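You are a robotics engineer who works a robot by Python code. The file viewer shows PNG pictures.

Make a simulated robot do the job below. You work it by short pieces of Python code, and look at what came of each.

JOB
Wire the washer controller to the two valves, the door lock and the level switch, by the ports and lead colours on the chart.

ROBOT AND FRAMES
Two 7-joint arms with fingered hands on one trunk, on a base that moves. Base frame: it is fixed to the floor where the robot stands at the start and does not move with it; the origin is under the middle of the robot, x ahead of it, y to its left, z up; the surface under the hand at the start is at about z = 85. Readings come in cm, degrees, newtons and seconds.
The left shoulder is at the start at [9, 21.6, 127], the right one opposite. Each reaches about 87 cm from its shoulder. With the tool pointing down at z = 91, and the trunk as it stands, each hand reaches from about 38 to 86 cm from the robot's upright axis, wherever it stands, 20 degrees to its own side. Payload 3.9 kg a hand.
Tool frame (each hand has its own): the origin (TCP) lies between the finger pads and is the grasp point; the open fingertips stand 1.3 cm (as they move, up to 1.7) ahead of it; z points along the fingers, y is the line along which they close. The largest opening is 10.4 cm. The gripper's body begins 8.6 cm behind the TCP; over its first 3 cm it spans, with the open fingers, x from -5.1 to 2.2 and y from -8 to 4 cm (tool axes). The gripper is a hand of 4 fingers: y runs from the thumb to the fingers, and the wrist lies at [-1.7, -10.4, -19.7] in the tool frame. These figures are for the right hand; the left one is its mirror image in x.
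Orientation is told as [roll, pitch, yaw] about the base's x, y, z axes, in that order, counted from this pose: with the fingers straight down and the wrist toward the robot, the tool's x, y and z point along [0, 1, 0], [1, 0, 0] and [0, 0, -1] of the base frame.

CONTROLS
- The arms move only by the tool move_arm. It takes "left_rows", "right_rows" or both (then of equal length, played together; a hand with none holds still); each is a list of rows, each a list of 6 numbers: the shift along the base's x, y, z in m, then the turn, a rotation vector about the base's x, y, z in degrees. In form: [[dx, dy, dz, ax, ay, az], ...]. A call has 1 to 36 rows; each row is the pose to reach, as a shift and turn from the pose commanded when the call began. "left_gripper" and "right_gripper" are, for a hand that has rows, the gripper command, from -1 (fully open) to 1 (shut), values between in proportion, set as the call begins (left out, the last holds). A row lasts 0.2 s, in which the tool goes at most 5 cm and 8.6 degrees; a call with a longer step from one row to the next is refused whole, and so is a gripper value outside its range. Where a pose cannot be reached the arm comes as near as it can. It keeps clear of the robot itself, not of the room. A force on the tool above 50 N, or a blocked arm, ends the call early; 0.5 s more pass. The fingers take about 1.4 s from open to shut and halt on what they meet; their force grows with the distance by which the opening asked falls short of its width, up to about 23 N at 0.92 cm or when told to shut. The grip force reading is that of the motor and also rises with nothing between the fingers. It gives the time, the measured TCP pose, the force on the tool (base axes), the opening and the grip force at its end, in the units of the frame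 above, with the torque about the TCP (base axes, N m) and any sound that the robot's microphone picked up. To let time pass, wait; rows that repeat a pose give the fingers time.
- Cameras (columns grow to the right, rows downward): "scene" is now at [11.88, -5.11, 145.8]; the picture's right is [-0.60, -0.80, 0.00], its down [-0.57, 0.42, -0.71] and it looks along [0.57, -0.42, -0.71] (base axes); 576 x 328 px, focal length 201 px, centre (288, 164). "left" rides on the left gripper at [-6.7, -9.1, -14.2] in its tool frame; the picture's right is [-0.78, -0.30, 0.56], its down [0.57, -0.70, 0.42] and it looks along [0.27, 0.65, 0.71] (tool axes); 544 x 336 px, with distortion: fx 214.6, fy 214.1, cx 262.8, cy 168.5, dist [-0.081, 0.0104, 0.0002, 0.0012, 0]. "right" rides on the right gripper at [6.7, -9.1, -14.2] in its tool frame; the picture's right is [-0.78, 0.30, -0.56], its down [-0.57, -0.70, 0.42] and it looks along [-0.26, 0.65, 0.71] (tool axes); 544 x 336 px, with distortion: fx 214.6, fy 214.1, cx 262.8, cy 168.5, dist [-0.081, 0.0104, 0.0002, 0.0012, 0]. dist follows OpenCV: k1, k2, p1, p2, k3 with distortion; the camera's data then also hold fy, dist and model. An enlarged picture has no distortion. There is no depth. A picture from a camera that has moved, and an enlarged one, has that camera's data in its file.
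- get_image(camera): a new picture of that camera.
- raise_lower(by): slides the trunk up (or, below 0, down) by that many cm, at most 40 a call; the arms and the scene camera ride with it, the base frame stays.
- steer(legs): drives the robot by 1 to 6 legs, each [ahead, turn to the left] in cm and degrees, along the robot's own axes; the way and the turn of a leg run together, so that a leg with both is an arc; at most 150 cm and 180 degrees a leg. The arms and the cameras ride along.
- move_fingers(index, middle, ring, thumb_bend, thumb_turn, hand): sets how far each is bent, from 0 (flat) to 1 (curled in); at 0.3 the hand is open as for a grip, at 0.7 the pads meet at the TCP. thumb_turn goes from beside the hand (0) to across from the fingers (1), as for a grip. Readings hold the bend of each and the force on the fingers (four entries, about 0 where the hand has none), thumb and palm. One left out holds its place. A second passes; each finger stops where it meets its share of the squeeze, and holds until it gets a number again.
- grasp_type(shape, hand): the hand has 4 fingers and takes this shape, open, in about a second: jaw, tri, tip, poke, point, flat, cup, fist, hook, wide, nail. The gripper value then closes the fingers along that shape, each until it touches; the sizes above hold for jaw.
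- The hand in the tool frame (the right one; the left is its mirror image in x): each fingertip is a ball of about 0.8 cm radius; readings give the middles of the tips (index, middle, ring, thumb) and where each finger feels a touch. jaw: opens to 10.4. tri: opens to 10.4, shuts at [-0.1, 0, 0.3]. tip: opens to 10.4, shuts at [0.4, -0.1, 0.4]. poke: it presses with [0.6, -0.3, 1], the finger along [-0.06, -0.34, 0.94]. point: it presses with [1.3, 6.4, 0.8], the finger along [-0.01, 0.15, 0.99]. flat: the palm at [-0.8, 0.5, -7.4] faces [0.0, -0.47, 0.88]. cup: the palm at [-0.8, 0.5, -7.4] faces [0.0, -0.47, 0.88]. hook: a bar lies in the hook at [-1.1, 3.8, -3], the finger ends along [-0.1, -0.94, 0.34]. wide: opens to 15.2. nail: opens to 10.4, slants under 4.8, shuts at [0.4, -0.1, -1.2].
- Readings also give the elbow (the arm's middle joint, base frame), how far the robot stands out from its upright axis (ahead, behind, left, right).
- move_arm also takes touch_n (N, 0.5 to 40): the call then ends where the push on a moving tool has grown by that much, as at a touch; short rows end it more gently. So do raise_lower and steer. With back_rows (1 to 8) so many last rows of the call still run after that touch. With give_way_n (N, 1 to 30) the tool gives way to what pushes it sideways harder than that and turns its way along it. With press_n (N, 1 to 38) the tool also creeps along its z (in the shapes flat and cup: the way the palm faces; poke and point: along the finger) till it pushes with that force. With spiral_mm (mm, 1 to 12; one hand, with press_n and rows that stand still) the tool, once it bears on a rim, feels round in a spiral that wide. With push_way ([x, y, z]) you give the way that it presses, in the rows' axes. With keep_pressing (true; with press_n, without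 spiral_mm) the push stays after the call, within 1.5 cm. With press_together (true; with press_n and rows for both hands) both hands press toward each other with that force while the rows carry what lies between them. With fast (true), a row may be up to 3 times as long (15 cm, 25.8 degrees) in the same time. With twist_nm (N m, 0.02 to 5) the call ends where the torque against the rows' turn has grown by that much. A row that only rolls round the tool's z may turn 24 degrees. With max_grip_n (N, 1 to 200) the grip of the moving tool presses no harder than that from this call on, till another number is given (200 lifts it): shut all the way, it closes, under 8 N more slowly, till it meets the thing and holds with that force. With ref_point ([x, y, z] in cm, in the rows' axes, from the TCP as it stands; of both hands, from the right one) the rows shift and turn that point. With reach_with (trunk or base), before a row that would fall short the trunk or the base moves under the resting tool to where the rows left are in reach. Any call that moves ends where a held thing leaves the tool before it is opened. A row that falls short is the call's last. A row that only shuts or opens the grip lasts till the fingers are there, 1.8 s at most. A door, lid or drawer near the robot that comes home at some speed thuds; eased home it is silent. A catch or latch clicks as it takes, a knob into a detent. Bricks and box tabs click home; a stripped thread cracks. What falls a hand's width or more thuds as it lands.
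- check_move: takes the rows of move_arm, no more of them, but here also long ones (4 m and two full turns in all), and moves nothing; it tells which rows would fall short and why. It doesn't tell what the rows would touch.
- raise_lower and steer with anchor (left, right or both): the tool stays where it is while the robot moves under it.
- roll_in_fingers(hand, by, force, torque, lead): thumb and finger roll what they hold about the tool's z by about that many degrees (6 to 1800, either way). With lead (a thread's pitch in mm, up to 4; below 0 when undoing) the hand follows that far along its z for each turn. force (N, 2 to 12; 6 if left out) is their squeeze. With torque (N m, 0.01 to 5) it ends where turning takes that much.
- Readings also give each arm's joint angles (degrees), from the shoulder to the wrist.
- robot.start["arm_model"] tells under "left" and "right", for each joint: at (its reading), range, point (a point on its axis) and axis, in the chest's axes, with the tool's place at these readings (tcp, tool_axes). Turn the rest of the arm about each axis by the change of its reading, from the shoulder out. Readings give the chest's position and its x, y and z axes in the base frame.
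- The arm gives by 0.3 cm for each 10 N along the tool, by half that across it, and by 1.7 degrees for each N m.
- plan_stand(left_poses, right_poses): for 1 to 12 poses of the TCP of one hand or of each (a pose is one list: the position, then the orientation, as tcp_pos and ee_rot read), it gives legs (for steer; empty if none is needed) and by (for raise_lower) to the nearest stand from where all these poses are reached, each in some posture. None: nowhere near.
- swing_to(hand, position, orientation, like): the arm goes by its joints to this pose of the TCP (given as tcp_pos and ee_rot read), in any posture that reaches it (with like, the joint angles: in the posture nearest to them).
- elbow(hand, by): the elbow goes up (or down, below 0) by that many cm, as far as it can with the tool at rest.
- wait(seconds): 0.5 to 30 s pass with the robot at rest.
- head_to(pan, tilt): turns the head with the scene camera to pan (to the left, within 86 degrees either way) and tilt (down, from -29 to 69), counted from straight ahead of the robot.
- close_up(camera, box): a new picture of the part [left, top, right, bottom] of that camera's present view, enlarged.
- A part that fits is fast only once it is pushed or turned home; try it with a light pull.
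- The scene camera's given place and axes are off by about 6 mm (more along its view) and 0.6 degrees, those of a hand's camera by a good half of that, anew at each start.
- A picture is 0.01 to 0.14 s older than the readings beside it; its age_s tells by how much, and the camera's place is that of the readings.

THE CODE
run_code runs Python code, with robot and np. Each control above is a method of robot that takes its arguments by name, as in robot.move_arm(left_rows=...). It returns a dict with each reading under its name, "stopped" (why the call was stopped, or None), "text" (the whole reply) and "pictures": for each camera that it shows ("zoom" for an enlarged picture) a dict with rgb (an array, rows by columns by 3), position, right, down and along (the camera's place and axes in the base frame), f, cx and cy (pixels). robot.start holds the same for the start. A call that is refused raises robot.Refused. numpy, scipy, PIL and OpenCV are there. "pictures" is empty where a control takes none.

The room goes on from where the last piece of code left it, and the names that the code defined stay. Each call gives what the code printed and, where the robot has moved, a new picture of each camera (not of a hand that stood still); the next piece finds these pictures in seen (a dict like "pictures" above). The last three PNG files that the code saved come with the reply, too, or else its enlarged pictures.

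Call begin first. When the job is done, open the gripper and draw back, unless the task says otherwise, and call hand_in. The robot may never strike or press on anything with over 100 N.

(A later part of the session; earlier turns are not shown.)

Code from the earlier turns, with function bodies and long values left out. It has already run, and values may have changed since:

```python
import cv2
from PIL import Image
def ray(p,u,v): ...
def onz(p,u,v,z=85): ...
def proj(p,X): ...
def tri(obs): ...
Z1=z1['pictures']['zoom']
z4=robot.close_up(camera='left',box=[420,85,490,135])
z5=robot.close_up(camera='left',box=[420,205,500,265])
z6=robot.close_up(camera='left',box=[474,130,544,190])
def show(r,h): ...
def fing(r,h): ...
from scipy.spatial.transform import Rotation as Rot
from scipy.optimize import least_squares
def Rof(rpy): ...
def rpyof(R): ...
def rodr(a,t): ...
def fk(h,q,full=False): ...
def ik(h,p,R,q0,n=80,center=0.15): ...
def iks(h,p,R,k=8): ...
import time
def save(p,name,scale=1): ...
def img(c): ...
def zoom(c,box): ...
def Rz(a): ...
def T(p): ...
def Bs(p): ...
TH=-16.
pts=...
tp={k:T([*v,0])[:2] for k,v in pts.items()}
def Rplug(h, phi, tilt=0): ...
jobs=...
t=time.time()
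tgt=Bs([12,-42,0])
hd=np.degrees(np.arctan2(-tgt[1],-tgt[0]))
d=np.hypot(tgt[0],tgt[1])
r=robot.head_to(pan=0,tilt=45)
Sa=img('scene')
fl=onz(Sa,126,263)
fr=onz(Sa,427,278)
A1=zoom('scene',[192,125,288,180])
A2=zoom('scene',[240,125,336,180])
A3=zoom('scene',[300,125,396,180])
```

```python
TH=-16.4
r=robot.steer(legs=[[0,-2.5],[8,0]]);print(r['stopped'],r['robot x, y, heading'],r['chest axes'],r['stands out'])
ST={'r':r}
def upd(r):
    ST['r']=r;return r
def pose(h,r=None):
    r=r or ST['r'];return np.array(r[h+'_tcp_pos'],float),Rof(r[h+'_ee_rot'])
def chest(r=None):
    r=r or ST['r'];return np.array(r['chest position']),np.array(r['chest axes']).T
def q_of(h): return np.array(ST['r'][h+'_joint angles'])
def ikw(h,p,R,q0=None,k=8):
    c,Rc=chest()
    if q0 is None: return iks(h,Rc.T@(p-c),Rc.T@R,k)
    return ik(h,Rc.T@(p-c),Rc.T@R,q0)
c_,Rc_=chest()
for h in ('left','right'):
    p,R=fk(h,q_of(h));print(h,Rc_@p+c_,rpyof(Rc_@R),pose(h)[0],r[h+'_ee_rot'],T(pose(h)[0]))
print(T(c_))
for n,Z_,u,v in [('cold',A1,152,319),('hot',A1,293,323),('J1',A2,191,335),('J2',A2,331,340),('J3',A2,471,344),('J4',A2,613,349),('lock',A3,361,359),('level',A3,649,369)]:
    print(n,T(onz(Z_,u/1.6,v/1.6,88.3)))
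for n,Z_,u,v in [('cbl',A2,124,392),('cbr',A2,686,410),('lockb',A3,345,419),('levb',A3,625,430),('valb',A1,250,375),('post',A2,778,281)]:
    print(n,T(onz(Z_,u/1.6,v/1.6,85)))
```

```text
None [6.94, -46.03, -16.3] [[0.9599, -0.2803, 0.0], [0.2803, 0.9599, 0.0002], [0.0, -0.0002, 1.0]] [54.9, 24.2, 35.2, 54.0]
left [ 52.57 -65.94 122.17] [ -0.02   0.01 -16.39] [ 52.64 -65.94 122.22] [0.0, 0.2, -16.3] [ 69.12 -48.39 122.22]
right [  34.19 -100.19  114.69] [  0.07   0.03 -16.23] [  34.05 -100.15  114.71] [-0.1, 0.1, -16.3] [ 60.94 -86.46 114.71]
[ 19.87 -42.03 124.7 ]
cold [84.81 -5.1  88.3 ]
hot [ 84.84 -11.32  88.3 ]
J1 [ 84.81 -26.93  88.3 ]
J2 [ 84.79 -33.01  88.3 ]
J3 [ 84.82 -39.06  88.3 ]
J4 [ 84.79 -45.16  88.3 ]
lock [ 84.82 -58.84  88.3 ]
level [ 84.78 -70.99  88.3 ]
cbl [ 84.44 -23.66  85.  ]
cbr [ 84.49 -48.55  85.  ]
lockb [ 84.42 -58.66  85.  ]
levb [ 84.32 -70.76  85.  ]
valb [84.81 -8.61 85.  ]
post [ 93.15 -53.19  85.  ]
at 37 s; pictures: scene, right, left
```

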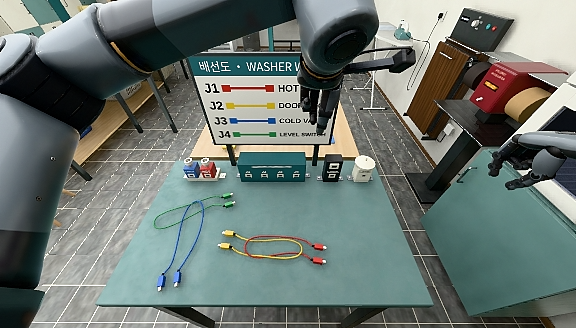

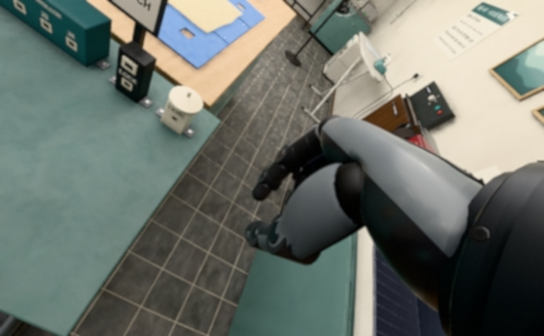

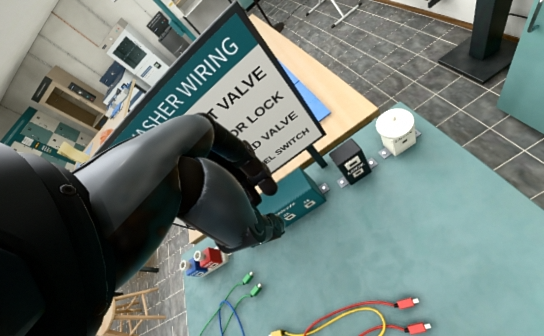

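```python
RT=Rz(TH)
def tpose(h,r=None):
    p,R=pose(h,r);return RT.T@p,RT.T@R
def mkrows(h,way,step=3.0,astep=7.0,minrows=1):
    # way: list of (p,R) in table frame
    p0,R0_=tpose(h);rows=[];pp,RR=p0,R0_
    for p,R in way:
        p=np.array(p,float);R=RR if R is None else R
        rv=Rot.from_matrix(R@RR.T).as_rotvec()
        n=max(minrows,int(np.ceil(max(np.linalg.norm(p-pp)/step,np.degrees(np.linalg.norm(rv))/astep))))
        for i in range(1,n+1):
            s=i/n;pi=pp+(p-pp)*s;Ri=Rot.from_rotvec(rv*s).as_matrix()@RR
            rows.append([*(RT@(pi-p0)/100),*np.degrees(RT@Rot.from_matrix(Ri@R0_.T).as_rotvec())])
        pp,RR=p,R
    return [[float(x) for x in r] for r in rows]
def stat(h,r=None):
    r=r or ST['r'];p,R=tpose(h,r)
    print(h,'P',p,'rpy',rpyof(R).round(1),'F',(RT.T@np.array(r.get(h+'_mean force',r[h+'_ft_force']))).round(1),'op',r[h+'_opening'],'ff',r[h+'_finger forces'],'q',np.round(r[h+'_joint angles']).astype(int),'STOP' if r['stopped'] else '',r['stopped'] or '')
def go(h,way,grip=None,step=3.0,astep=7.0,hold=0,minrows=1,quiet=False,**kw):
    rows=mkrows(h,way,step,astep,minrows);rows+=[rows[-1]]*hold
    a={h+'_rows':rows}
    if grip is not None:a[h+'_gripper']=grip
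    r=upd(robot.move_arm(**a,**kw))
    if not quiet or r['stopped']: stat(h)
    return r
def chk(h,way,step=4.5,astep=8):
    r=robot.check_move(**{h+'_rows':mkrows(h,way,step,astep)});print(r['text']);return r
def swing(h,p,R,like=None):
    kw={} if like is None else dict(like=[float(x) for x in like])
    r=upd(robot.swing_to(hand=h,position=[float(x) for x in RT@np.array(p,float)],orientation=[float(x) for x in rpyof(RT@R)],**kw));stat(h);return r
def ikt(h,p,R,q0=None,k=8): return ikw(h,RT@np.array(p,float),RT@R,q0,k)
p=[68,-14,108];R=Rof([0,0,0])
for o in ikt('left',p,R,k=10): print(round(o[0]),o[1].round())
p=[68,-70,108]
for o in ikt('right',p,R,k=10): print(round(o[0]),o[1].round())
```

```text
22 [  13.  104.  -10.  122.  -99.   55. -139.]
5 [  13.   28.    2.  138.   26. -110.   23.]
4 [-22. 109.  17. 140.  64. -52.  65.]
3 [  3.  77.  -1. 141.  54. -78.  52.]
2 [  2. 127. -10. 142.  66. -37.  74.]
1 [  16.   15.    4.  136.   14. -114.   11.]
0 [  17.   15.   27.  130. -159.  114.  172.]
21 [  25.  108.  -23.  123.  -97.   52. -138.]
5 [  12.   28.    2.  138.   26. -110.   23.]
4 [  8.  48.   0. 140.  40. -98.  37.]
3 [  5.  64.  -0. 141.  49. -88.  46.]
3 [ -4.  99.   2. 141.  62. -61.  61.]
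2 [ -3.  97.   1. 142.  61. -62.  61.]
2 [ -0.  89.  -0. 142.  59. -69.  57.]
0 [  16.   15.   27.  130. -158.  114.  172.]
at 37 s; pictures: none, as the robot has not moved
```

```python
way=[([68,-20,118],Rof([0,0,0])),([70,12,110],Rof([0,0,0]))]
chk('left',way)
o=ikt('left',[72,14,108],Rof([0,0,0]),k=12)
for a in o: print(round(a[0]),a[1].round())
```

```text
left hand would fall short: row 12, 13, 14, 15 (row 12: joint 7 at its end (1 is at the shoulder); short by 0.8 cm and 0.0 degrees; another posture of the arm reaches the last pose; with reach_with the robot looks for a place from which the rows are in reach)
left fingertips at the last pose, as now bent (base frame): [[71.9, -9.4, 109.5], [72.4, -7.6, 109.5], [70.6, -5.1, 115.3], [68.8, -7.7, 109.6]]
32 [ 43. 115. -57. 102. 110. -37.   1.]
31 [ 25. 116. -41. 101. 113. -36.   0.]
31 [ 24. 116. -39. 101. 113. -36.   0.]
30 [ 19. 117. -35. 101. 114. -35.  -0.]
29 [ 12. 118. -28. 100. 116. -35.  -1.]
19 [-17. 128. -24.  86.  -9.  29. 129.]
18 [-18. 129. -24.  86.  -6.  29. 127.]
17 [-27. 105.  10.  77. -56.  44. 155.]
6 [  45.   20.   52.   93.    5. -109.  -40.]
0 [-24. 139.  -9.  90. 164. -27. -31.]
at 37 s; pictures: scene
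```

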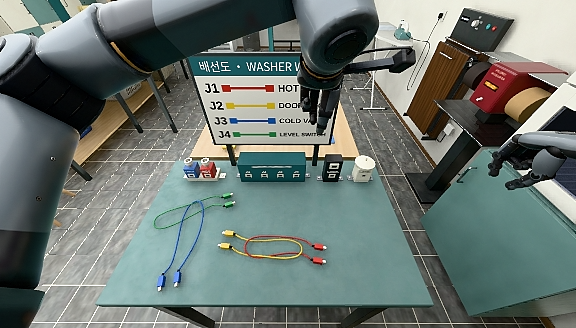

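```python
PORT={k:np.array([84.5,v,88.6]) for k,v in dict(cold=-5.2,hot=-11.3,J1=-27,J2=-33,J3=-39,J4=-45.1,lock=-58.8,level=-70.9).items()}
def tcam(p):
    q=dict(p)
    for k in ('position','right','down','along'): q[k]=RT.T@np.array(p[k],float)
    return q
def zoom_at(c,P,X,half=2.2,minw=0):
    # P: table-frame full picture, X: table point
    q=np.array(X)-P['position'];z=q@P['along']
    if z<3:return None
    u,v=proj(P,X);H,W=P['rgb'].shape[:2]
    if abs(q@P['right']/z)>1.6 or abs(q@P['down']/z)>1.2 or not(8<u<W-8 and 8<v<H-8):return None
    hh=max(half*P['f']*np.linalg.norm(q)/z/z,minw/2*H/W);hw=hh*W/H
    hw=min(hw,W/2);hh=min(hh,H/2)
    l=np.clip(u-hw,0,W-2*hw);t=np.clip(v-hh,0,H-2*hh)
    return tcam(zoom(c,[l,t,l+2*hw,t+2*hh]))
def rectify(Zp,X,e1,e2,hw,hh,res=60):
    a=(np.arange(int(2*hw*res))+.5)/res-hw;b=(np.arange(int(2*hh*res))+.5)/res-hh
    G=np.array(X)[None,None]+a[None,:,None]*np.array(e1)[None,None]+b[:,None,None]*np.array(e2)[None,None]-Zp['position']
    z=G@Zp['along'];x=G@Zp['right']/z;y=G@Zp['down']/z
    if Zp.get('dist') is not None:
        k1,k2,p1,p2,_=Zp['dist'];r2=x*x+y*y;f=1+k1*r2+k2*r2*r2
        x,y=x*f+2*p1*x*y+p2*(r2+2*x*x),y*f+p1*(r2+2*y*y)+2*p2*x*y
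    mx=Zp['cx']+Zp['f']*x;my=Zp['cy']+Zp.get('fy',Zp['f'])*y
    return cv2.remap(np.asarray(Zp['rgb']).astype('uint8'),mx.astype('float32'),my.astype('float32'),cv2.INTER_CUBIC)
CAL=[]
def shoot(c,names=None):
    P=tcam(img(c));out=[]
    for n in (names or PORT):
        Zp=zoom_at(c,P,PORT[n],minw=90)
        if Zp is None: continue
        Zp['full']={k:P[k] for k in ('position','right','down','along')}
        for k in ('position','right','down','along'):Zp[k]=P[k]
        CAL.append((c,n,Zp));out.append(len(CAL)-1)
    return out
def montage(ims,name,cols=6):
    H=max(i.shape[0] for i in ims);W=max(i.shape[1] for i in ims);rows=(len(ims)+cols-1)//cols
    M=np.zeros((rows*(H+2),cols*(W+2),3),'uint8')
    for k,i in enumerate(ims):M[k//cols*(H+2):k//cols*(H+2)+i.shape[0],k%cols*(W+2):k%cols*(W+2)+i.shape[1]]=i
    Image.fromarray(M).save(name)
def portmont(idx,name='m.png'):
    ims=[]
    for i in idx:
        c,n,Zp=CAL[i];im=rectify(Zp,PORT[n],[0,-1,0],[0,0,-1],2,1.7,40).copy()
        cv2.putText(im,f'{i}{c[0]} {n}',(2,12),0,.45,(255,255,0),1);cv2.drawMarker(im,(80,68),(255,0,0),0,8);ims.append(im)
    montage(ims,name,8)
i1=shoot('scene')+shoot('left')+shoot('right')
go('left',[([68,-36,104],Rof([0,0,20]))])
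i1+=shoot('left')
portmont(i1)
```

```text
left P [ 67.81 -36.04 104.03] rpy [-0.3 -0.1 20.1] F [-0.2  0.8 -0.3] op 1.79 ff [0.1, 0.0, 0.1, 0.0, 0.0, 0.1] q [  81   56  -72  118 -123   94  -81]
at 39 s; pictures: scene, left, m.png
```

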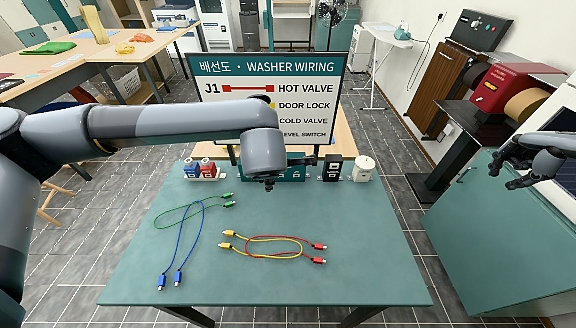

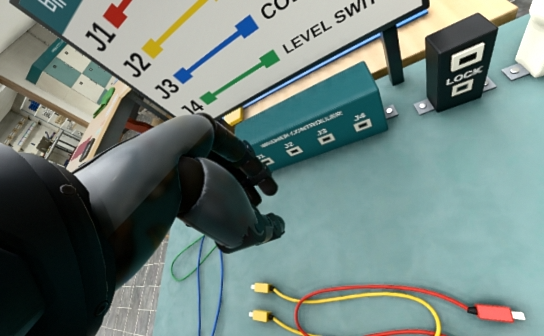

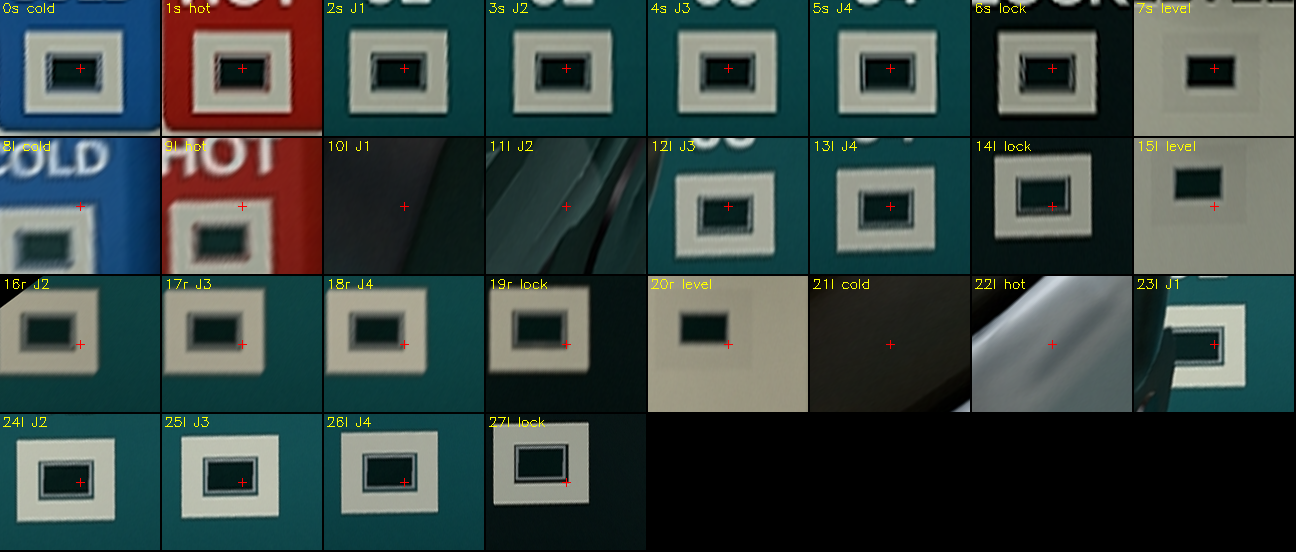

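```python
go('left',[([68,-14,102],Rof([0,0,30]))]);i2=shoot('left')
go('left',[([68,4,104],Rof([0,0,35]))]);i2+=shoot('left')
go('right',[([68,-72,102],Rof([0,0,0]))]);i2+=shoot('right')
portmont(i2)
```

```text
left P [ 68.26 -14.09 101.89] rpy [ 0.6 -0.2 29.9] F [-0.8  0.9 -0.3] op 1.79 ff [0.0, 0.0, 0.0, 0.0, 0.0, 0.1] q [  69   95  -72  126 -121   72  -94]  
left P [ 68.02   4.41 104.2 ] rpy [-0.3 -0.1 35.1] F [0.4 0.4 1. ] op 1.79 ff [0.0, 0.0, 0.0, 0.0, 0.0, 0.0] q [  61  117  -74  113 -106   50 -119]  
right P [ 68.14 -72.1  101.83] rpy [-0.1  0.1  0.1] F [-1.  -0.3  0.7] op 1.99 ff [0.0, 0.0, 0.1, 0.0, 0.0, 0.0] q [ -3  55  -2 137  38 -83  37]
at 45 s; pictures: scene, right, left, m.png
```

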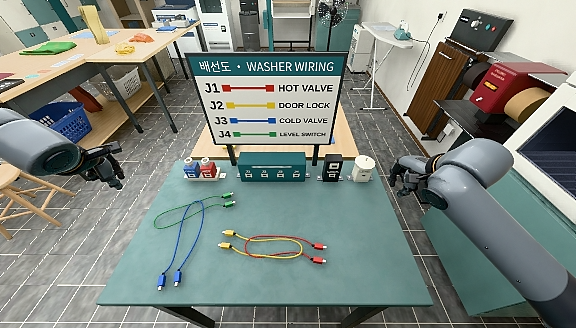

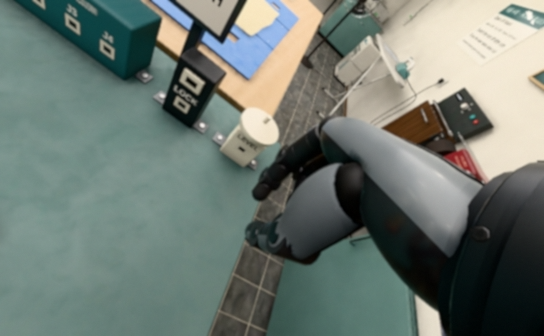

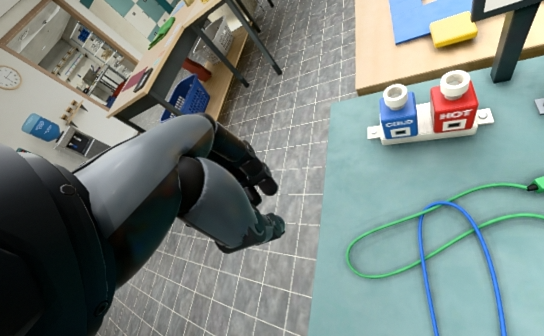

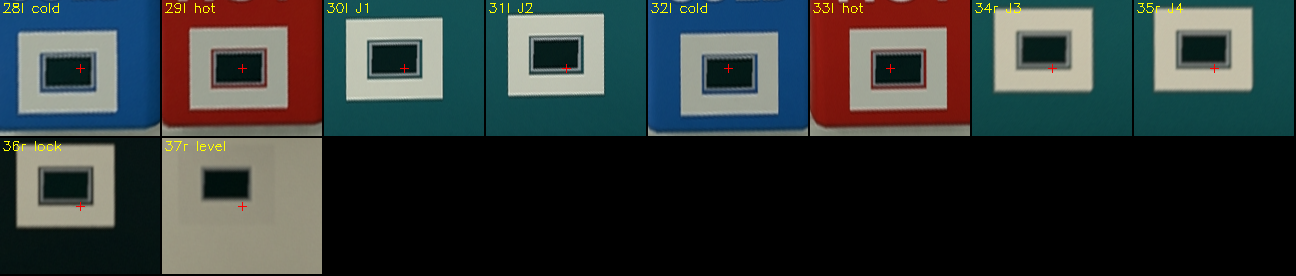

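```python
go('left',[([68,12,108],Rof([0,0,20]))])
o=ikt('left',[72,12,104],Rof([0,0,0]),q0=[30,70,-30,105,60,-55,30]);print(o)
swing('left',[72,12,104],Rof([0,0,0]),like=o[0])
i3=shoot('left')
go('right',[([66,-58,100],Rof([0,0,-30]))]);i3+=shoot('right')
portmont(i3)
```

```text
left P [ 67.99  11.82 108.  ] rpy [-0.1  0.4 19.6] F [0.  0.3 0.1] op 1.79 ff [0.0, 0.1, 0.0, 0.0, 0.0, 0.1] q [  61  122  -80   98  -75   38 -168]  
(array([-11.55,  80.85,  14.34, 103.32,  77.01, -58.39,   8.73]), np.float64(2.47547914353862e-14), np.float64(40.67955691041182))
left P [ 71.94  11.93 103.87] rpy [-0.1  0.   0.1] F [ 0.8 -0.5 -0.4] op 1.79 ff [0.0, 0.1, 0.0, 0.0, 0.0, 0.1] q [-11  80  14 103  77 -59   9]  
right P [ 65.86 -57.76  99.97] rpy [  0.2  -0.1 -30.2] F [-0.1  0.1 -0.3] op 1.99 ff [0.1, 0.0, 0.0, 0.1, 0.0, 0.0] q [  22   41  -42  137    9 -115   84]
at 52 s; pictures: scene, right, left, m.png
```

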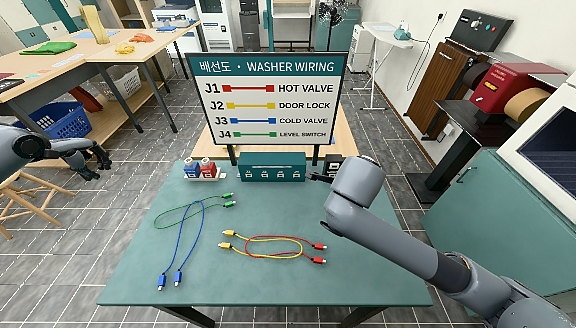

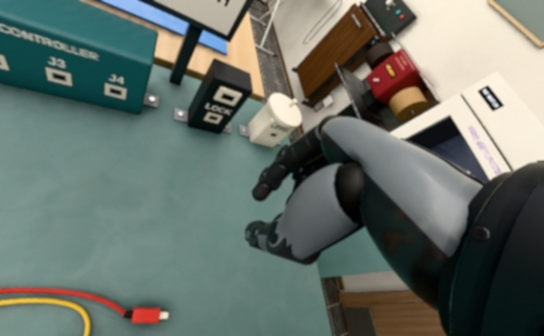

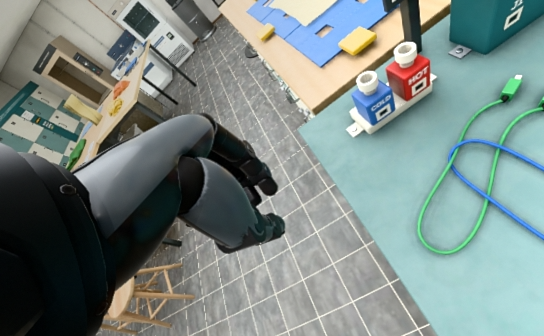

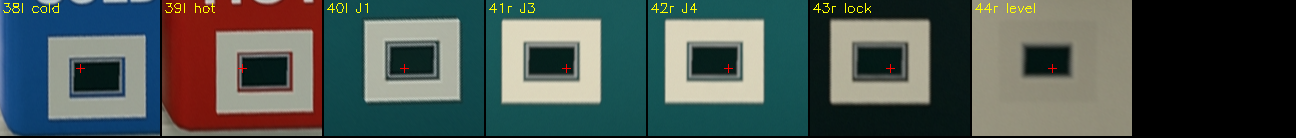

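```python
go('right',[([70,-72,98],Rof([0,0,25]))]);i4=shoot('right')
go('left',[([70,-6,100],Rof([0,0,-30]))]);i4+=shoot('left')
go('left',[([72,-14,97],Rof([0,0,20]))]);i4+=shoot('left')
go('left',[([72,-12,98],Rplug('left',-30,15))]);i4+=shoot('left')
go('left',[([72,-10,97],Rplug('left',0,15))]);i4+=shoot('left')
portmont(i4)
```

```text
right P [ 70.16 -72.1   98.11] rpy [ 0.1  0.3 25. ] F [ 0.7 -0.6 -0.3] op 1.99 ff [0.0, 0.1, 0.1, 0.1, 0.1, 0.0] q [ -2  68  -5 128  60 -62  13]  
left P [ 69.98  -5.81 100.13] rpy [  0.2   0.1 -30.2] F [ 1.1 -0.8  0.1] op 1.79 ff [0.0, 0.0, 0.0, 0.0, 0.0, 0.0] q [ -8  77   4 122  79 -57  -3]  
left P [ 72.   -14.22  96.96] rpy [-0.3 -0.1 20.4] F [-0.1 -0.6  0.1] op 1.79 ff [0.1, 0.0, 0.0, 0.0, 0.0, 0.0] q [ 11  60 -27 129  24 -84  69]  
left P [ 71.99 -11.95  97.97] rpy [-15.1   0.   59.8] F [-0.2  0.4  0.7] op 1.79 ff [0.1, 0.0, 0.1, 0.1, 0.0, 0.0] q [   9   49  -24  128   10 -100  102]  
left P [ 72.07 -10.04  96.84] rpy [-14.8  -0.2  90.2] F [0.  0.  0.3] op 1.79 ff [0.1, 0.1, 0.0, 0.2, 0.0, 0.0] q [  26   59  -41  121   26 -115  142]
at 61 s; pictures: scene, right, left, m.png
```

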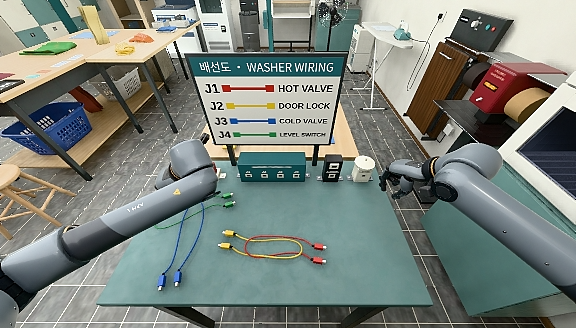

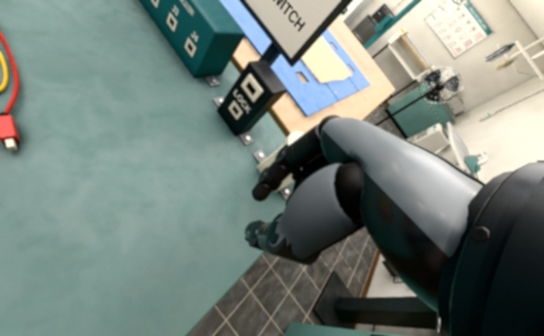

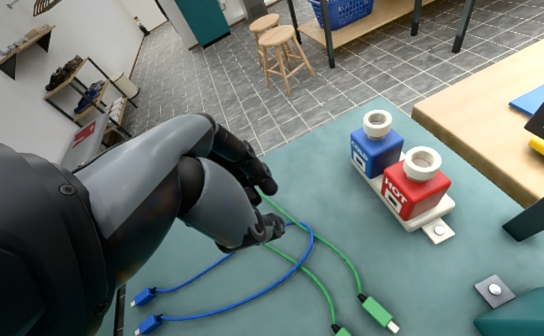

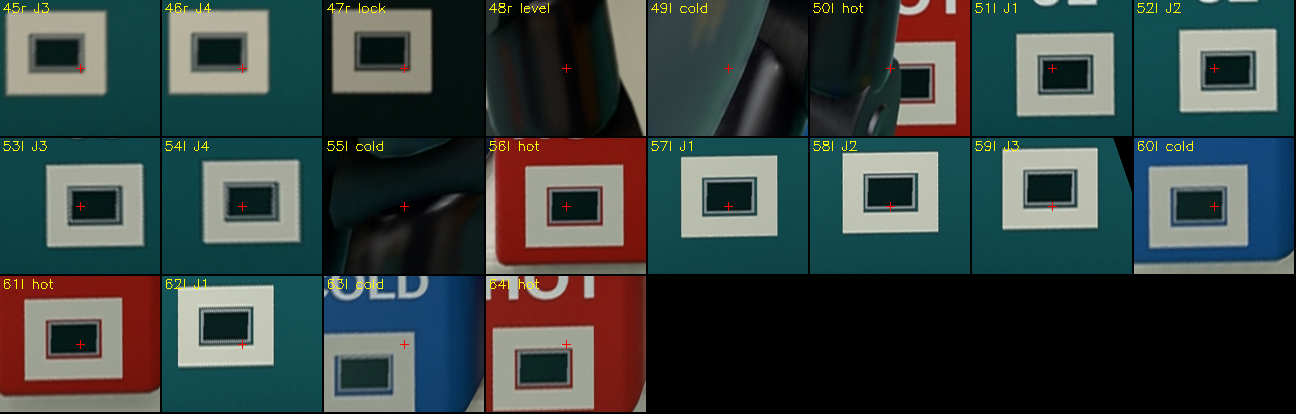

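```python
def detect(Zp,X):
    res=60;im=rectify(Zp,X,[0,-1,0],[0,0,-1],2.2,2.0,res);g=cv2.GaussianBlur(im.min(axis=2).astype('float32'),(0,0),1.2)
    # template: dark 1.35x0.95 in a light frame 2.2x1.8
    t=np.ones((int(1.8*res),int(2.1*res)),'float32');h_,w_=t.shape
    t[h_//2-28:h_//2+28,w_//2-40:w_//2+40]=0.3;t[h_//2-22:h_//2+22,w_//2-34:w_//2+34]=0;t=cv2.GaussianBlur(t,(0,0),3)
    gp=cv2.copyMakeBorder(g,30,30,30,30,cv2.BORDER_REPLICATE)
    m=cv2.matchTemplate(gp,t,cv2.TM_CCOEFF_NORMED);_,sc,_,(x,y)=cv2.minMaxLoc(m)
    def sub(a,b,c): return 0.5*(a-c)/(a-2*b+c) if a-2*b+c!=0 else 0
    dx=sub(m[y,x-1],m[y,x],m[y,x+1]) if 0<x<m.shape[1]-1 else 0;dy=sub(m[y-1,x],m[y,x],m[y+1,x]) if 0<y<m.shape[0]-1 else 0
    a=(x+dx-30+w_/2)/res-2.2;b=(y+dy-30+h_/2)/res-2.0
    return np.array(X)+np.array([0,-a,-b]),sc
bad={10,11,21,22,23,48,49,50,55}
OBS=[]
for i,(c,n,Zp) in enumerate(CAL):
    if i in bad: continue
    X,sc=detect(Zp,PORT[n])
    if sc<.8: print('low',i,sc);continue
    Rc=np.column_stack([Zp['right'],Zp['down'],Zp['along']]);d=Rc.T@(X-Zp['position']);d/=np.linalg.norm(d)
    OBS.append((c,n,Zp['position'].copy(),Rc,d,i))
names=list(PORT);cams=['scene','left','right']
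def unpack(x):
    E={c:x[6*k:6*k+6] for k,c in enumerate(cams)}
    P={n:np.array([x[18]+x[19]*(x[21+k]+38)/100,x[21+k],x[20]]) for k,n in enumerate(names)}
    return E,P
def resid(x,raw=False):
    E,P=unpack(x);out=[]
    for c,n,o,Rc,d,i in OBS:
        e=E[c];o2=o+Rc@e[:3];dd=Rc@Rot.from_rotvec(np.radians(e[3:])).apply(d)
        q=P[n]-o2;r_=q-dd*(q@dd);out.append(r_ if raw else r_/(0.02+0.001*np.linalg.norm(q)))
    if raw:return np.array(out)
    pr=[np.r_[E[c][:3]/s,E[c][3:]/s] for c,s in zip(cams,(.6,.35,.35))]
    return np.r_[np.ravel(out),np.ravel(pr)]
x0=np.r_[np.zeros(18),84.5,0,88.6,[PORT[n][1] for n in names]]
sol=least_squares(resid,x0,loss='soft_l1');E,PF=unpack(sol.x)
print(E);print(PF,sol.x[19])
cov=np.linalg.inv(sol.jac.T@sol.jac);print(np.sqrt(np.diag(cov)))
rr=resid(sol.x,True)
print([(o[5],round(float(np.linalg.norm(a)),2)) for o,a in zip(OBS,rr)])
```

```text
{'scene': array([-0.23, -0.04,  0.06,  0.06, -0.09, -0.32]), 'left': array([-0.16,  0.3 , -0.34,  0.15, -0.19,  0.18]), 'right': array([-0.29, -0.09, -0.04,  0.02,  0.18, -0.19])}
{'cold': array([83.79, -5.19, 89.15]), 'hot': array([ 83.84, -11.4 ,  89.15]), 'J1': array([ 83.96, -26.72,  89.15]), 'J2': array([ 84.  , -32.7 ,  89.15]), 'J3': array([ 84.05, -38.71,  89.15]), 'J4': array([ 84.1 , -44.67,  89.15]), 'lock': array([ 84.2 , -58.19,  89.15]), 'level': array([ 84.3 , -70.25,  89.15])} -0.7772515174687712
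[0.4  0.48 0.2  0.37 0.28 0.11 0.09 0.09 0.16 0.09 0.11 0.08 0.15 0.11
 0.16 0.13 0.13 0.08 0.03 0.09 0.19 0.05 0.05 0.06 0.06 0.07 0.07 0.06
 0.06]
[(0, 0.01), (1, 0.03), (2, 0.01), (3, 0.01), (4, 0.0), (5, 0.02), (6, 0.02), (7, 0.02), (8, 0.02), (9, 0.01), (12, 0.06), (13, 0.09), (14, 0.08), (15, 0.04), (16, 0.01), (17, 0.04), (18, 0.02), (19, 0.02), (20, 0.05), (24, 0.09), (25, 0.11), (26, 0.07), (27, 0.1), (28, 0.09), (29, 0.09), (30, 0.03), (31, 0.02), (32, 0.05), (33, 0.04), (34, 0.21), (35, 0.21), (36, 0.14), (37, 0.11), (38, 0.03), (39, 0.04), (40, 0.02), (41, 0.07), (42, 0.04), (43, 0.05), (44, 0.04), (45, 0.05), (46, 0.04), (47, 0.03), (51, 0.06), (52, 0.04), (53, 0.03), (54, 0.02), (56, 0.17), (57, 0.19), (58, 0.18), (59, 0.14), (60, 0.05), (61, 0.06), (62, 0.06), (63, 0.07), (64, 0.07)]
at 61 s; pictures: none, as the robot has not moved
```

```python
PORT={k:v.copy() for k,v in PF.items()}
def corr(c,p):
    q=tcam(p);Rc=np.column_stack([q['right'],q['down'],q['along']]);e=E[c]
    q['position']=q['position']+Rc@e[:3];R2=Rc@Rot.from_rotvec(np.radians(e[3:])).as_matrix()
    q['right'],q['down'],q['along']=R2.T;return q
def cimg(c): return corr(c,img(c))
def czoom(c,X,half=2.5,P=None,minw=0):
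    P=P or cimg(c);Zp=zoom_at(c,P,X,half,minw)
    if Zp is None: return None
    for k in ('position','right','down','along'):Zp[k]=P[k]
    return Zp
go('left',[([68,-8,100],Rplug('left',-60,0)),([58,-2,98],Rplug('left',-120,0))])
Sb=cimg('scene');print(onz(Sb,161,283,86.2),onz(Sb,177,279,86.2))
chk('left',[([55,-4,96],Rplug('left',-160,0))])
```

```text
left P [57.98 -1.98 98.12] rpy [  0.1   0.1 -30.3] F [ 0.8 -0.9 -0.4] op 1.79 ff [0.0, 0.0, 0.0, 0.0, 0.1, 0.1] q [ 28 131 -77 128   2  17  79]  
[48.59 -8.38 86.2 ] [ 49.56 -12.21  86.2 ]
every row is in reach
left fingertips at the last pose, as now bent (base frame): [[51.0, -21.0, 95.7], [52.9, -20.9, 95.7], [54.6, -18.4, 101.5], [51.6, -17.6, 95.8]]
at 65 s; pictures: scene, left
```

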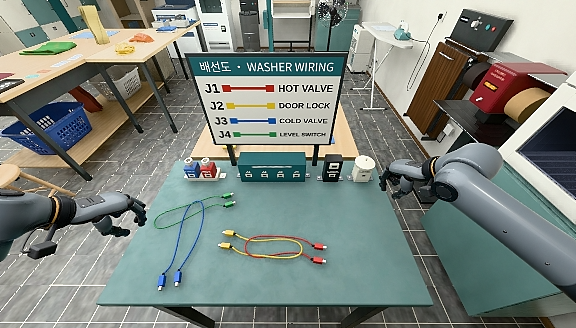

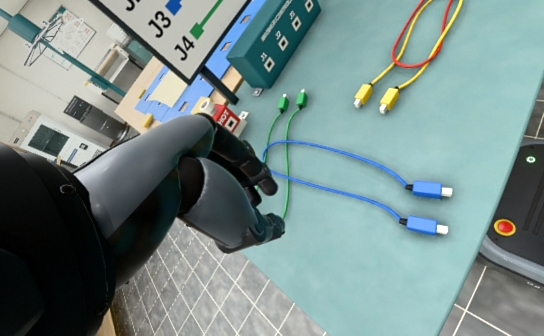

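```python
PL=cimg('left')
Lb=czoom('left',[49,-10.3,86.2],4.0,PL);Sb=czoom('scene',[49,-10.3,86.2],5,minw=90)
save(Lb,'lb.png',2);save(Sb,'sb.png',2)
```

```text
at 65 s; pictures: lb.png, sb.png
```

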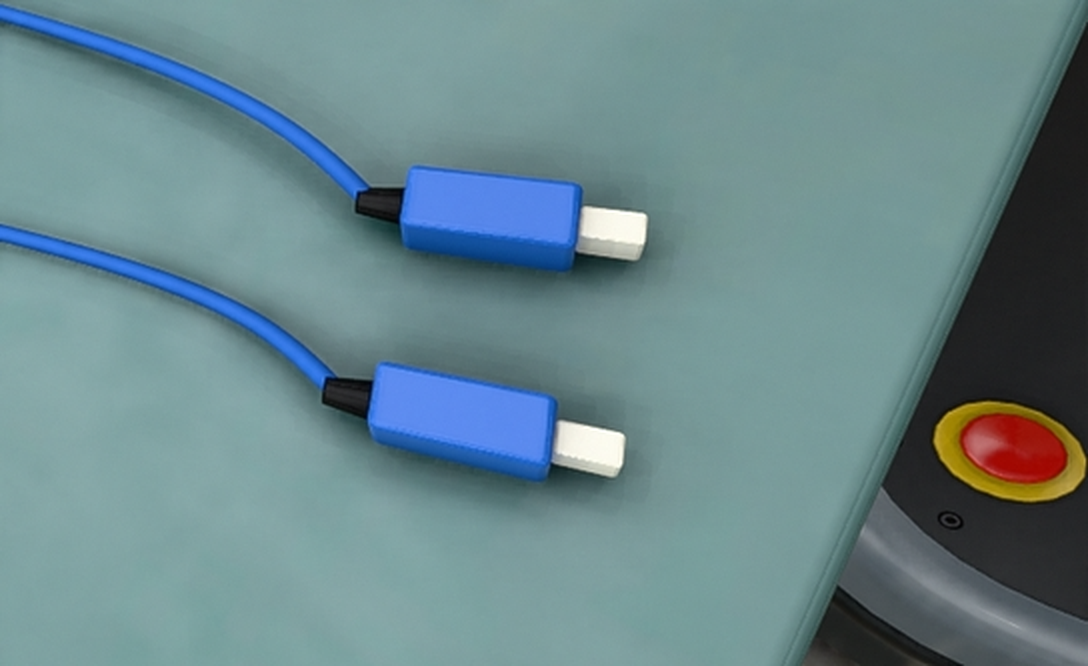

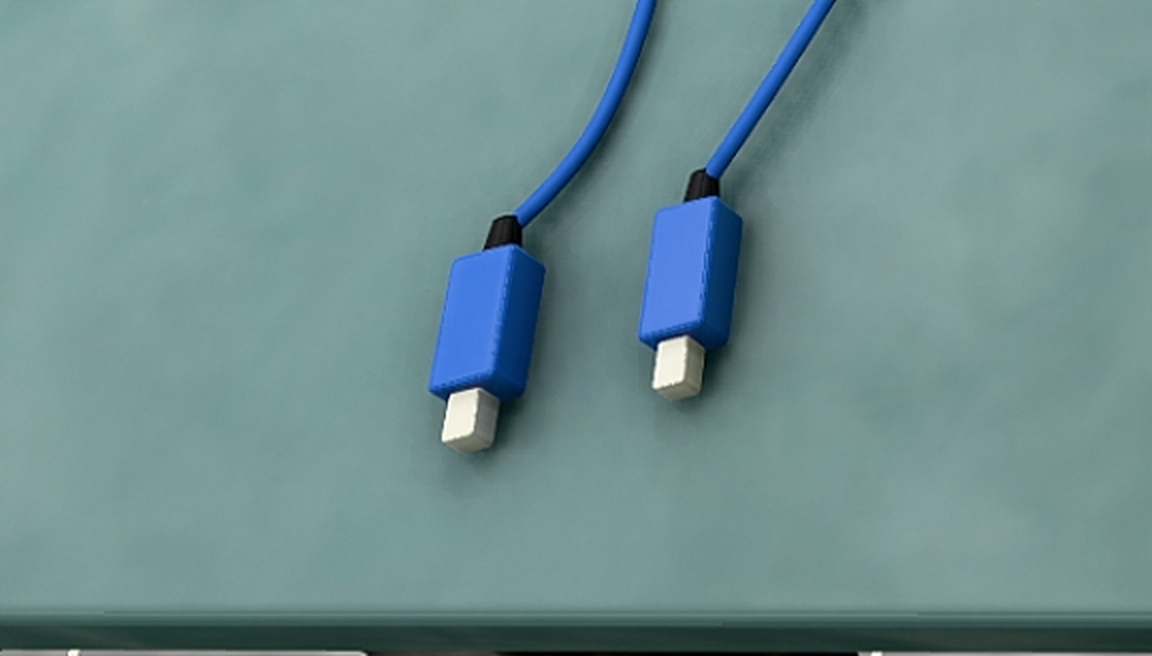

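```python
from scipy.spatial import ConvexHull
HUE=dict(blue=110,green=70,yellow=24,red=0)
def classes(rgb,col):
    im=cv2.GaussianBlur(np.asarray(rgb).astype('uint8'),(0,0),0.8)
    hsv=cv2.cvtColor(im,cv2.COLOR_RGB2HSV).astype(float);Hh,S,V=hsv[...,0],hsv[...,1],hsv[...,2]
    dh=np.abs((Hh-HUE[col]+90)%180-90)
    body=(dh<(11 if col in('green','blue') else 12))&(S>(125 if col!='yellow' else 100))&(V>50)
    nose=((S<60)&(V>195))|((S<70)&(V>105)&((Hh<62)|(Hh>170)))
    nose&=~body
    unk=(V<50)&~body
    return body,nose,unk
DIM=dict(L=3.0,W=1.6,H=1.3,nl=1.2,nw=.9,nh=.6)
def boxpts(x0,x1,w,h,c):
    P=[]
    for x,sx in((x0,1),(x1,-1)):
        for sy in(1,-1):
            for sz in(1,-1):
                P+=[[x,sy*(w/2-c),sz*(h/2-c)],[x+sx*c,sy*w/2,sz*(h/2-c)],[x+sx*c,sy*(w/2-c),sz*h/2]]
    return np.array(P)
def pj(Zp,X):
    G=X-Zp['position'];z=G@Zp['along'];return np.stack([Zp['cx']+Zp['f']*(G@Zp['right'])/z,Zp['cy']+Zp['f']*(G@Zp['down'])/z],-1)
def sdist(pts,px):
    eq=ConvexHull(pts).equations;return (px@eq[:,:2].T+eq[:,2]).max(1)
def plugpolys(Zp,p,R,D):
    b=pj(Zp,boxpts(-D['L']/2,D['L']/2,D['W'],D['H'],.07)@R.T+p);n=pj(Zp,boxpts(D['L']/2-.02,D['L']/2+D['nl'],D['nw'],D['nh'],.03)@R.T+p)
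    return b,n
def prep(Zp,col,p,R,margin=.9):
    body,nose,unk=classes(Zp['rgb'],col);b,n=plugpolys(Zp,p,R,DIM);sc=Zp['f']/((p-Zp['position'])@Zp['along'])
    Hh,W=body.shape;st=max(1,int(sc/22));yy,xx=np.mgrid[0:Hh:st,0:W:st];px=np.stack([xx.ravel(),yy.ravel()],1).astype(float)
    keep=(np.minimum(sdist(b,px),sdist(n,px))<margin*sc)&~unk[yy,xx].ravel()
    if 'ignore' in Zp: keep&=~Zp['ignore'][yy,xx].ravel()
    return dict(Z=Zp,px=px[keep]+.5,b=body[yy,xx].ravel()[keep].astype(float),n=nose[yy,xx].ravel()[keep].astype(float),sc=sc)
def vres(v,p,R,D,soft):
    b,n=plugpolys(v['Z'],p,R,D);s=soft*v['sc']
    mb=1/(1+np.exp(np.clip(sdist(b,v['px'])/s,-30,30)));mn=1/(1+np.exp(np.clip(sdist(n,v['px'])/s,-30,30)))
    if (v['Z']['position']-p)@R[:,0]>D['L']/2: mb=mb*(1-mn)
    else: mn=mn*(1-mb)
    return np.r_[mb-v['b'],(mn-v['n'])*v['Z'].get('wn',1.)]*v['Z'].get('w',1.)*np.sqrt(4000/len(v['px']))
def overlay(Zp,p,R,D=None,extra=()):
    D=D or DIM;im=cv2.resize(np.asarray(Zp['rgb']).astype('uint8'),None,fx=1.5,fy=1.5,interpolation=cv2.INTER_CUBIC)
    for P_ in plugpolys(Zp,p,R,D):
        cv2.polylines(im,[(P_[ConvexHull(P_).vertices]*1.5*16-8).astype('int32')],True,(255,0,255),1,cv2.LINE_AA,4)
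    for X in extra: cv2.drawMarker(im,tuple((pj(Zp,np.array(X))*1.5).astype(int).tolist()),(255,255,0),0,10)
    return im
def Rypr(y,p=0,r=0): return Rot.from_euler('ZYX',[y,p,r],degrees=True).as_matrix()
def fitflat(views,col,u,v,phi,z=None,dims=False):
    x=np.array([u,v,phi,86.2 if z is None else z]+list(DIM.values()),float);free=[0,1,2]+([3] if z is None else [])+(list(range(4,10)) if dims else [])
    def un(y):
        xx=x.copy();xx[free]=y;return np.array([xx[0],xx[1],xx[3]]),Rypr(xx[2]),dict(zip(DIM,xx[4:]))
    for soft,mg in((.2,1.2),(.07,.7),(.025,.4)):
        p,R,D=un(x[free]);V=[prep(Z_,col,p,R,mg) for Z_ in views]
        s=least_squares(lambda y:np.concatenate([vres(v_,*un(y),soft) for v_ in V]),x[free],x_scale=np.array([1,1,30,1]+[1]*6)[free],max_nfev=25)
        x[free]=s.x
    p,R,D=un(x[free]);return p,x[2],D,s.cost
ims=[]
for u,v in((48.6,-8.4),(49.5,-12.2)):
    p,phi,D,cst=fitflat([Lb,Sb],'blue',u,v,-165,dims=True);print(p,phi,{k:round(a,2) for k,a in D.items()},cst)
    ims+=[overlay(Z_,p,Rypr(phi),D) for Z_ in(Lb,Sb)]
montage(ims,'m.png',2)
```

```text
[48.99 -8.28 85.78] -165.89837530450504 {'L': np.float64(2.81), 'W': np.float64(1.32), 'H': np.float64(1.54), 'nl': np.float64(0.76), 'nw': np.float64(0.41), 'nh': np.float64(1.43)} 217.44999318000941
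[ 49.95 -12.15  85.82] -165.88874314278092 {'L': np.float64(2.77), 'W': np.float64(1.26), 'H': np.float64(1.65), 'nl': np.float64(0.85), 'nw': np.float64(0.33), 'nh': np.float64(1.54)} 181.73610193376703
at 65 s; pictures: m.png
```

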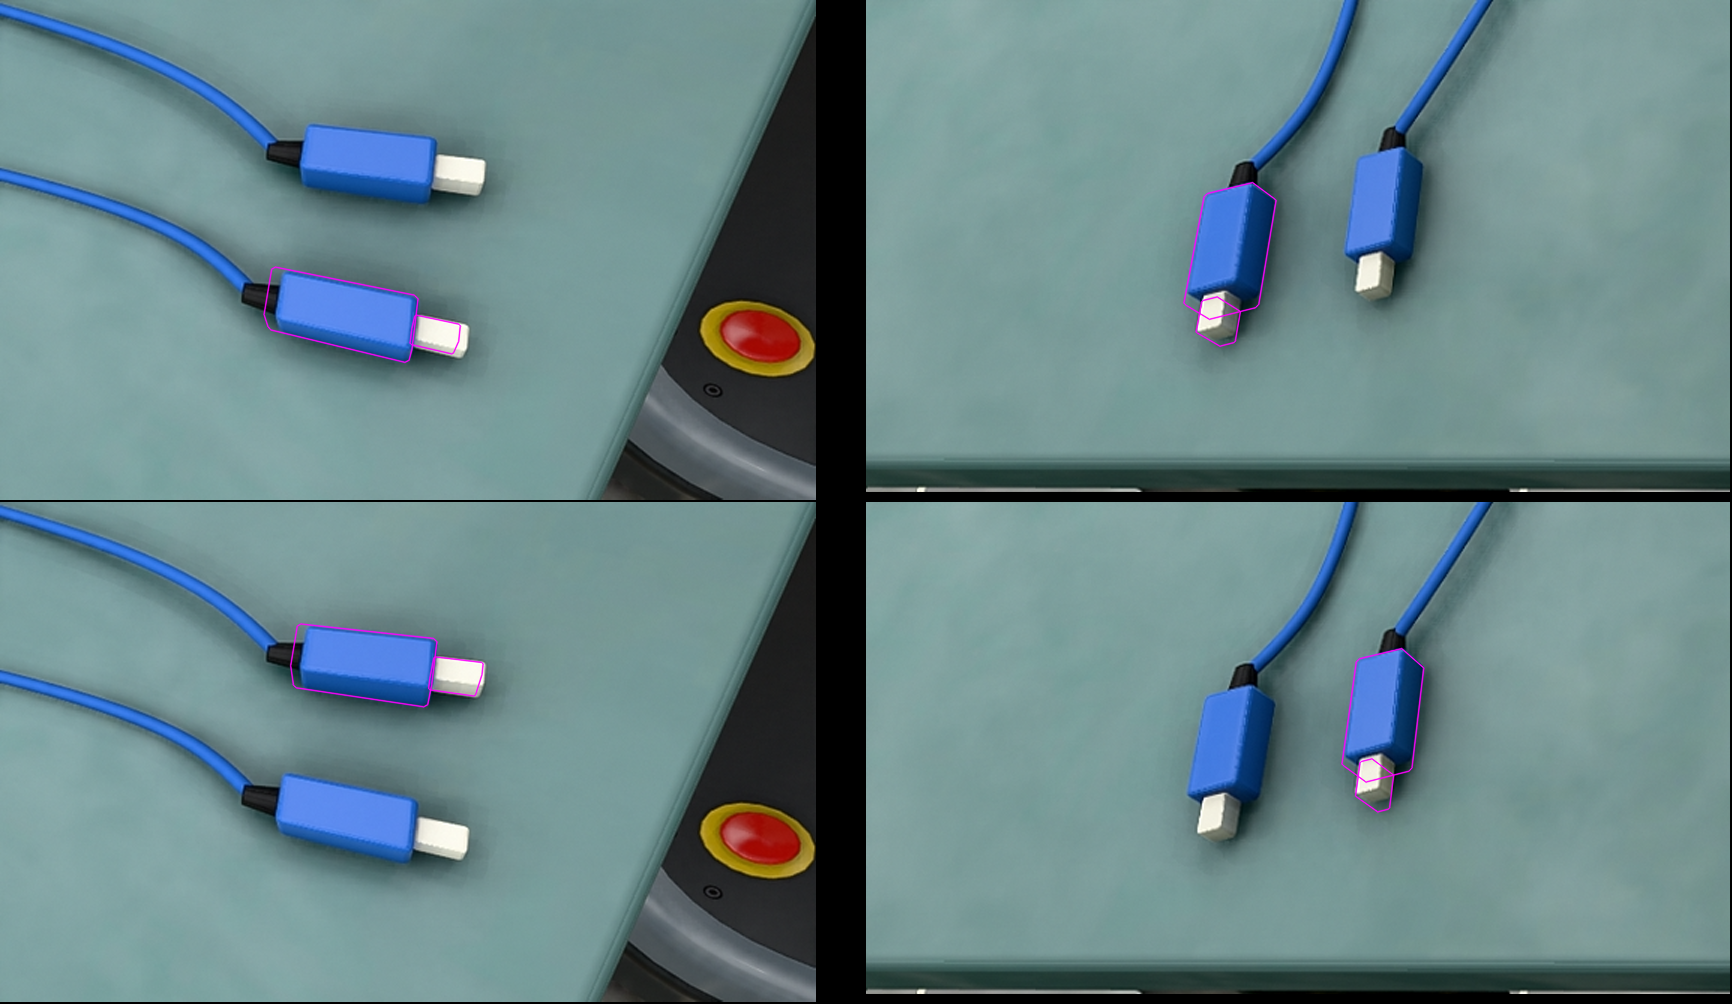

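```python
def fitmulti(items,D0):
    # items: list of (views,col,u,v,phi); each view own position, shared heading per plug, shared dims
    x=list(D0.values());idx=[]
    for views,col,u,v,phi in items:
        k=len(x);x.append(phi)
        for Z_ in views: idx.append((Z_,col,k,len(x)));x+=[u,v]
    x=np.array(x,float)
    def un(x,it): return np.array([x[it[3]],x[it[3]+1],86.0]),Rypr(x[it[2]]),dict(zip(DIM,x[:6]))
    for soft,mg in((.2,1.2),(.07,.7),(.025,.4)):
        V=[prep(it[0],it[1],*un(x,it)[:2],mg) for it in idx]
        d0=x[:6].copy()
        s=least_squares(lambda y:np.r_[np.concatenate([vres(v_,*un(y,it),soft) for v_,it in zip(V,idx)]),(y[:6]-d0)*(100 if soft>.1 else 0)],x,x_scale='jac',max_nfev=20);x=s.x
    return x,idx,un
DIM.update(L=2.7,W=1.4,H=1.2,nl=1.0,nw=.75,nh=.6)
G0=corr('left',z4['pictures']['zoom']);B0=corr('left',z5['pictures']['zoom']);Y0=corr('left',z6['pictures']['zoom'])
print(onz(G0,155,162,86),onz(G0,262,210,86),onz(Y0,205,113,86),onz(Y0,276,208,86))
items=[([Lb,Sb,B0],'blue',48.9,-8.3,-168),([Lb,Sb,B0],'blue',49.9,-12.1,-168)]
for Z_,col,u,v,phi in[(G0,'green',155,162,-65),(G0,'green',262,210,-65),(Y0,'yellow',205,113,90),(Y0,'yellow',276,208,90)]:
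    X=onz(Z_,u,v,86);items.append(([Z_],col,X[0],X[1],phi))
x,idx,un=fitmulti(items,DIM);print(x[:6]);
for it in idx: print(it[1],un(x,it)[0],x[it[2]])
montage([cv2.resize(overlay(it[0],*un(x,it)),(544,336)) for it in idx],'m.png',3)
```

```text
[ 76.85 -19.46  86.  ] [ 73.17 -20.97  86.  ] [ 62.45 -23.53  86.  ] [ 58.49 -23.17  86.  ]
[2.62 1.3  1.5  0.86 0.56 0.92]
blue [48.85 -8.25 86.  ] -166.09370086733546
blue [49.07 -8.36 86.  ] -166.09370086733546
blue [48.93 -8.18 86.  ] -166.09370086733546
blue [ 49.83 -12.1   86.  ] -165.90129701726434
blue [ 50.03 -12.2   86.  ] -165.90129701726434
blue [ 49.91 -12.03  86.  ] -165.90129701726434
green [ 76.8  -19.39  86.  ] -67.31936725021262
green [ 73.08 -20.85  86.  ] -67.3044486060087
yellow [ 62.44 -23.35  86.  ] 84.08224634374362
yellow [ 58.46 -23.    86.  ] 84.50447513278452
at 65 s; pictures: m.png
```

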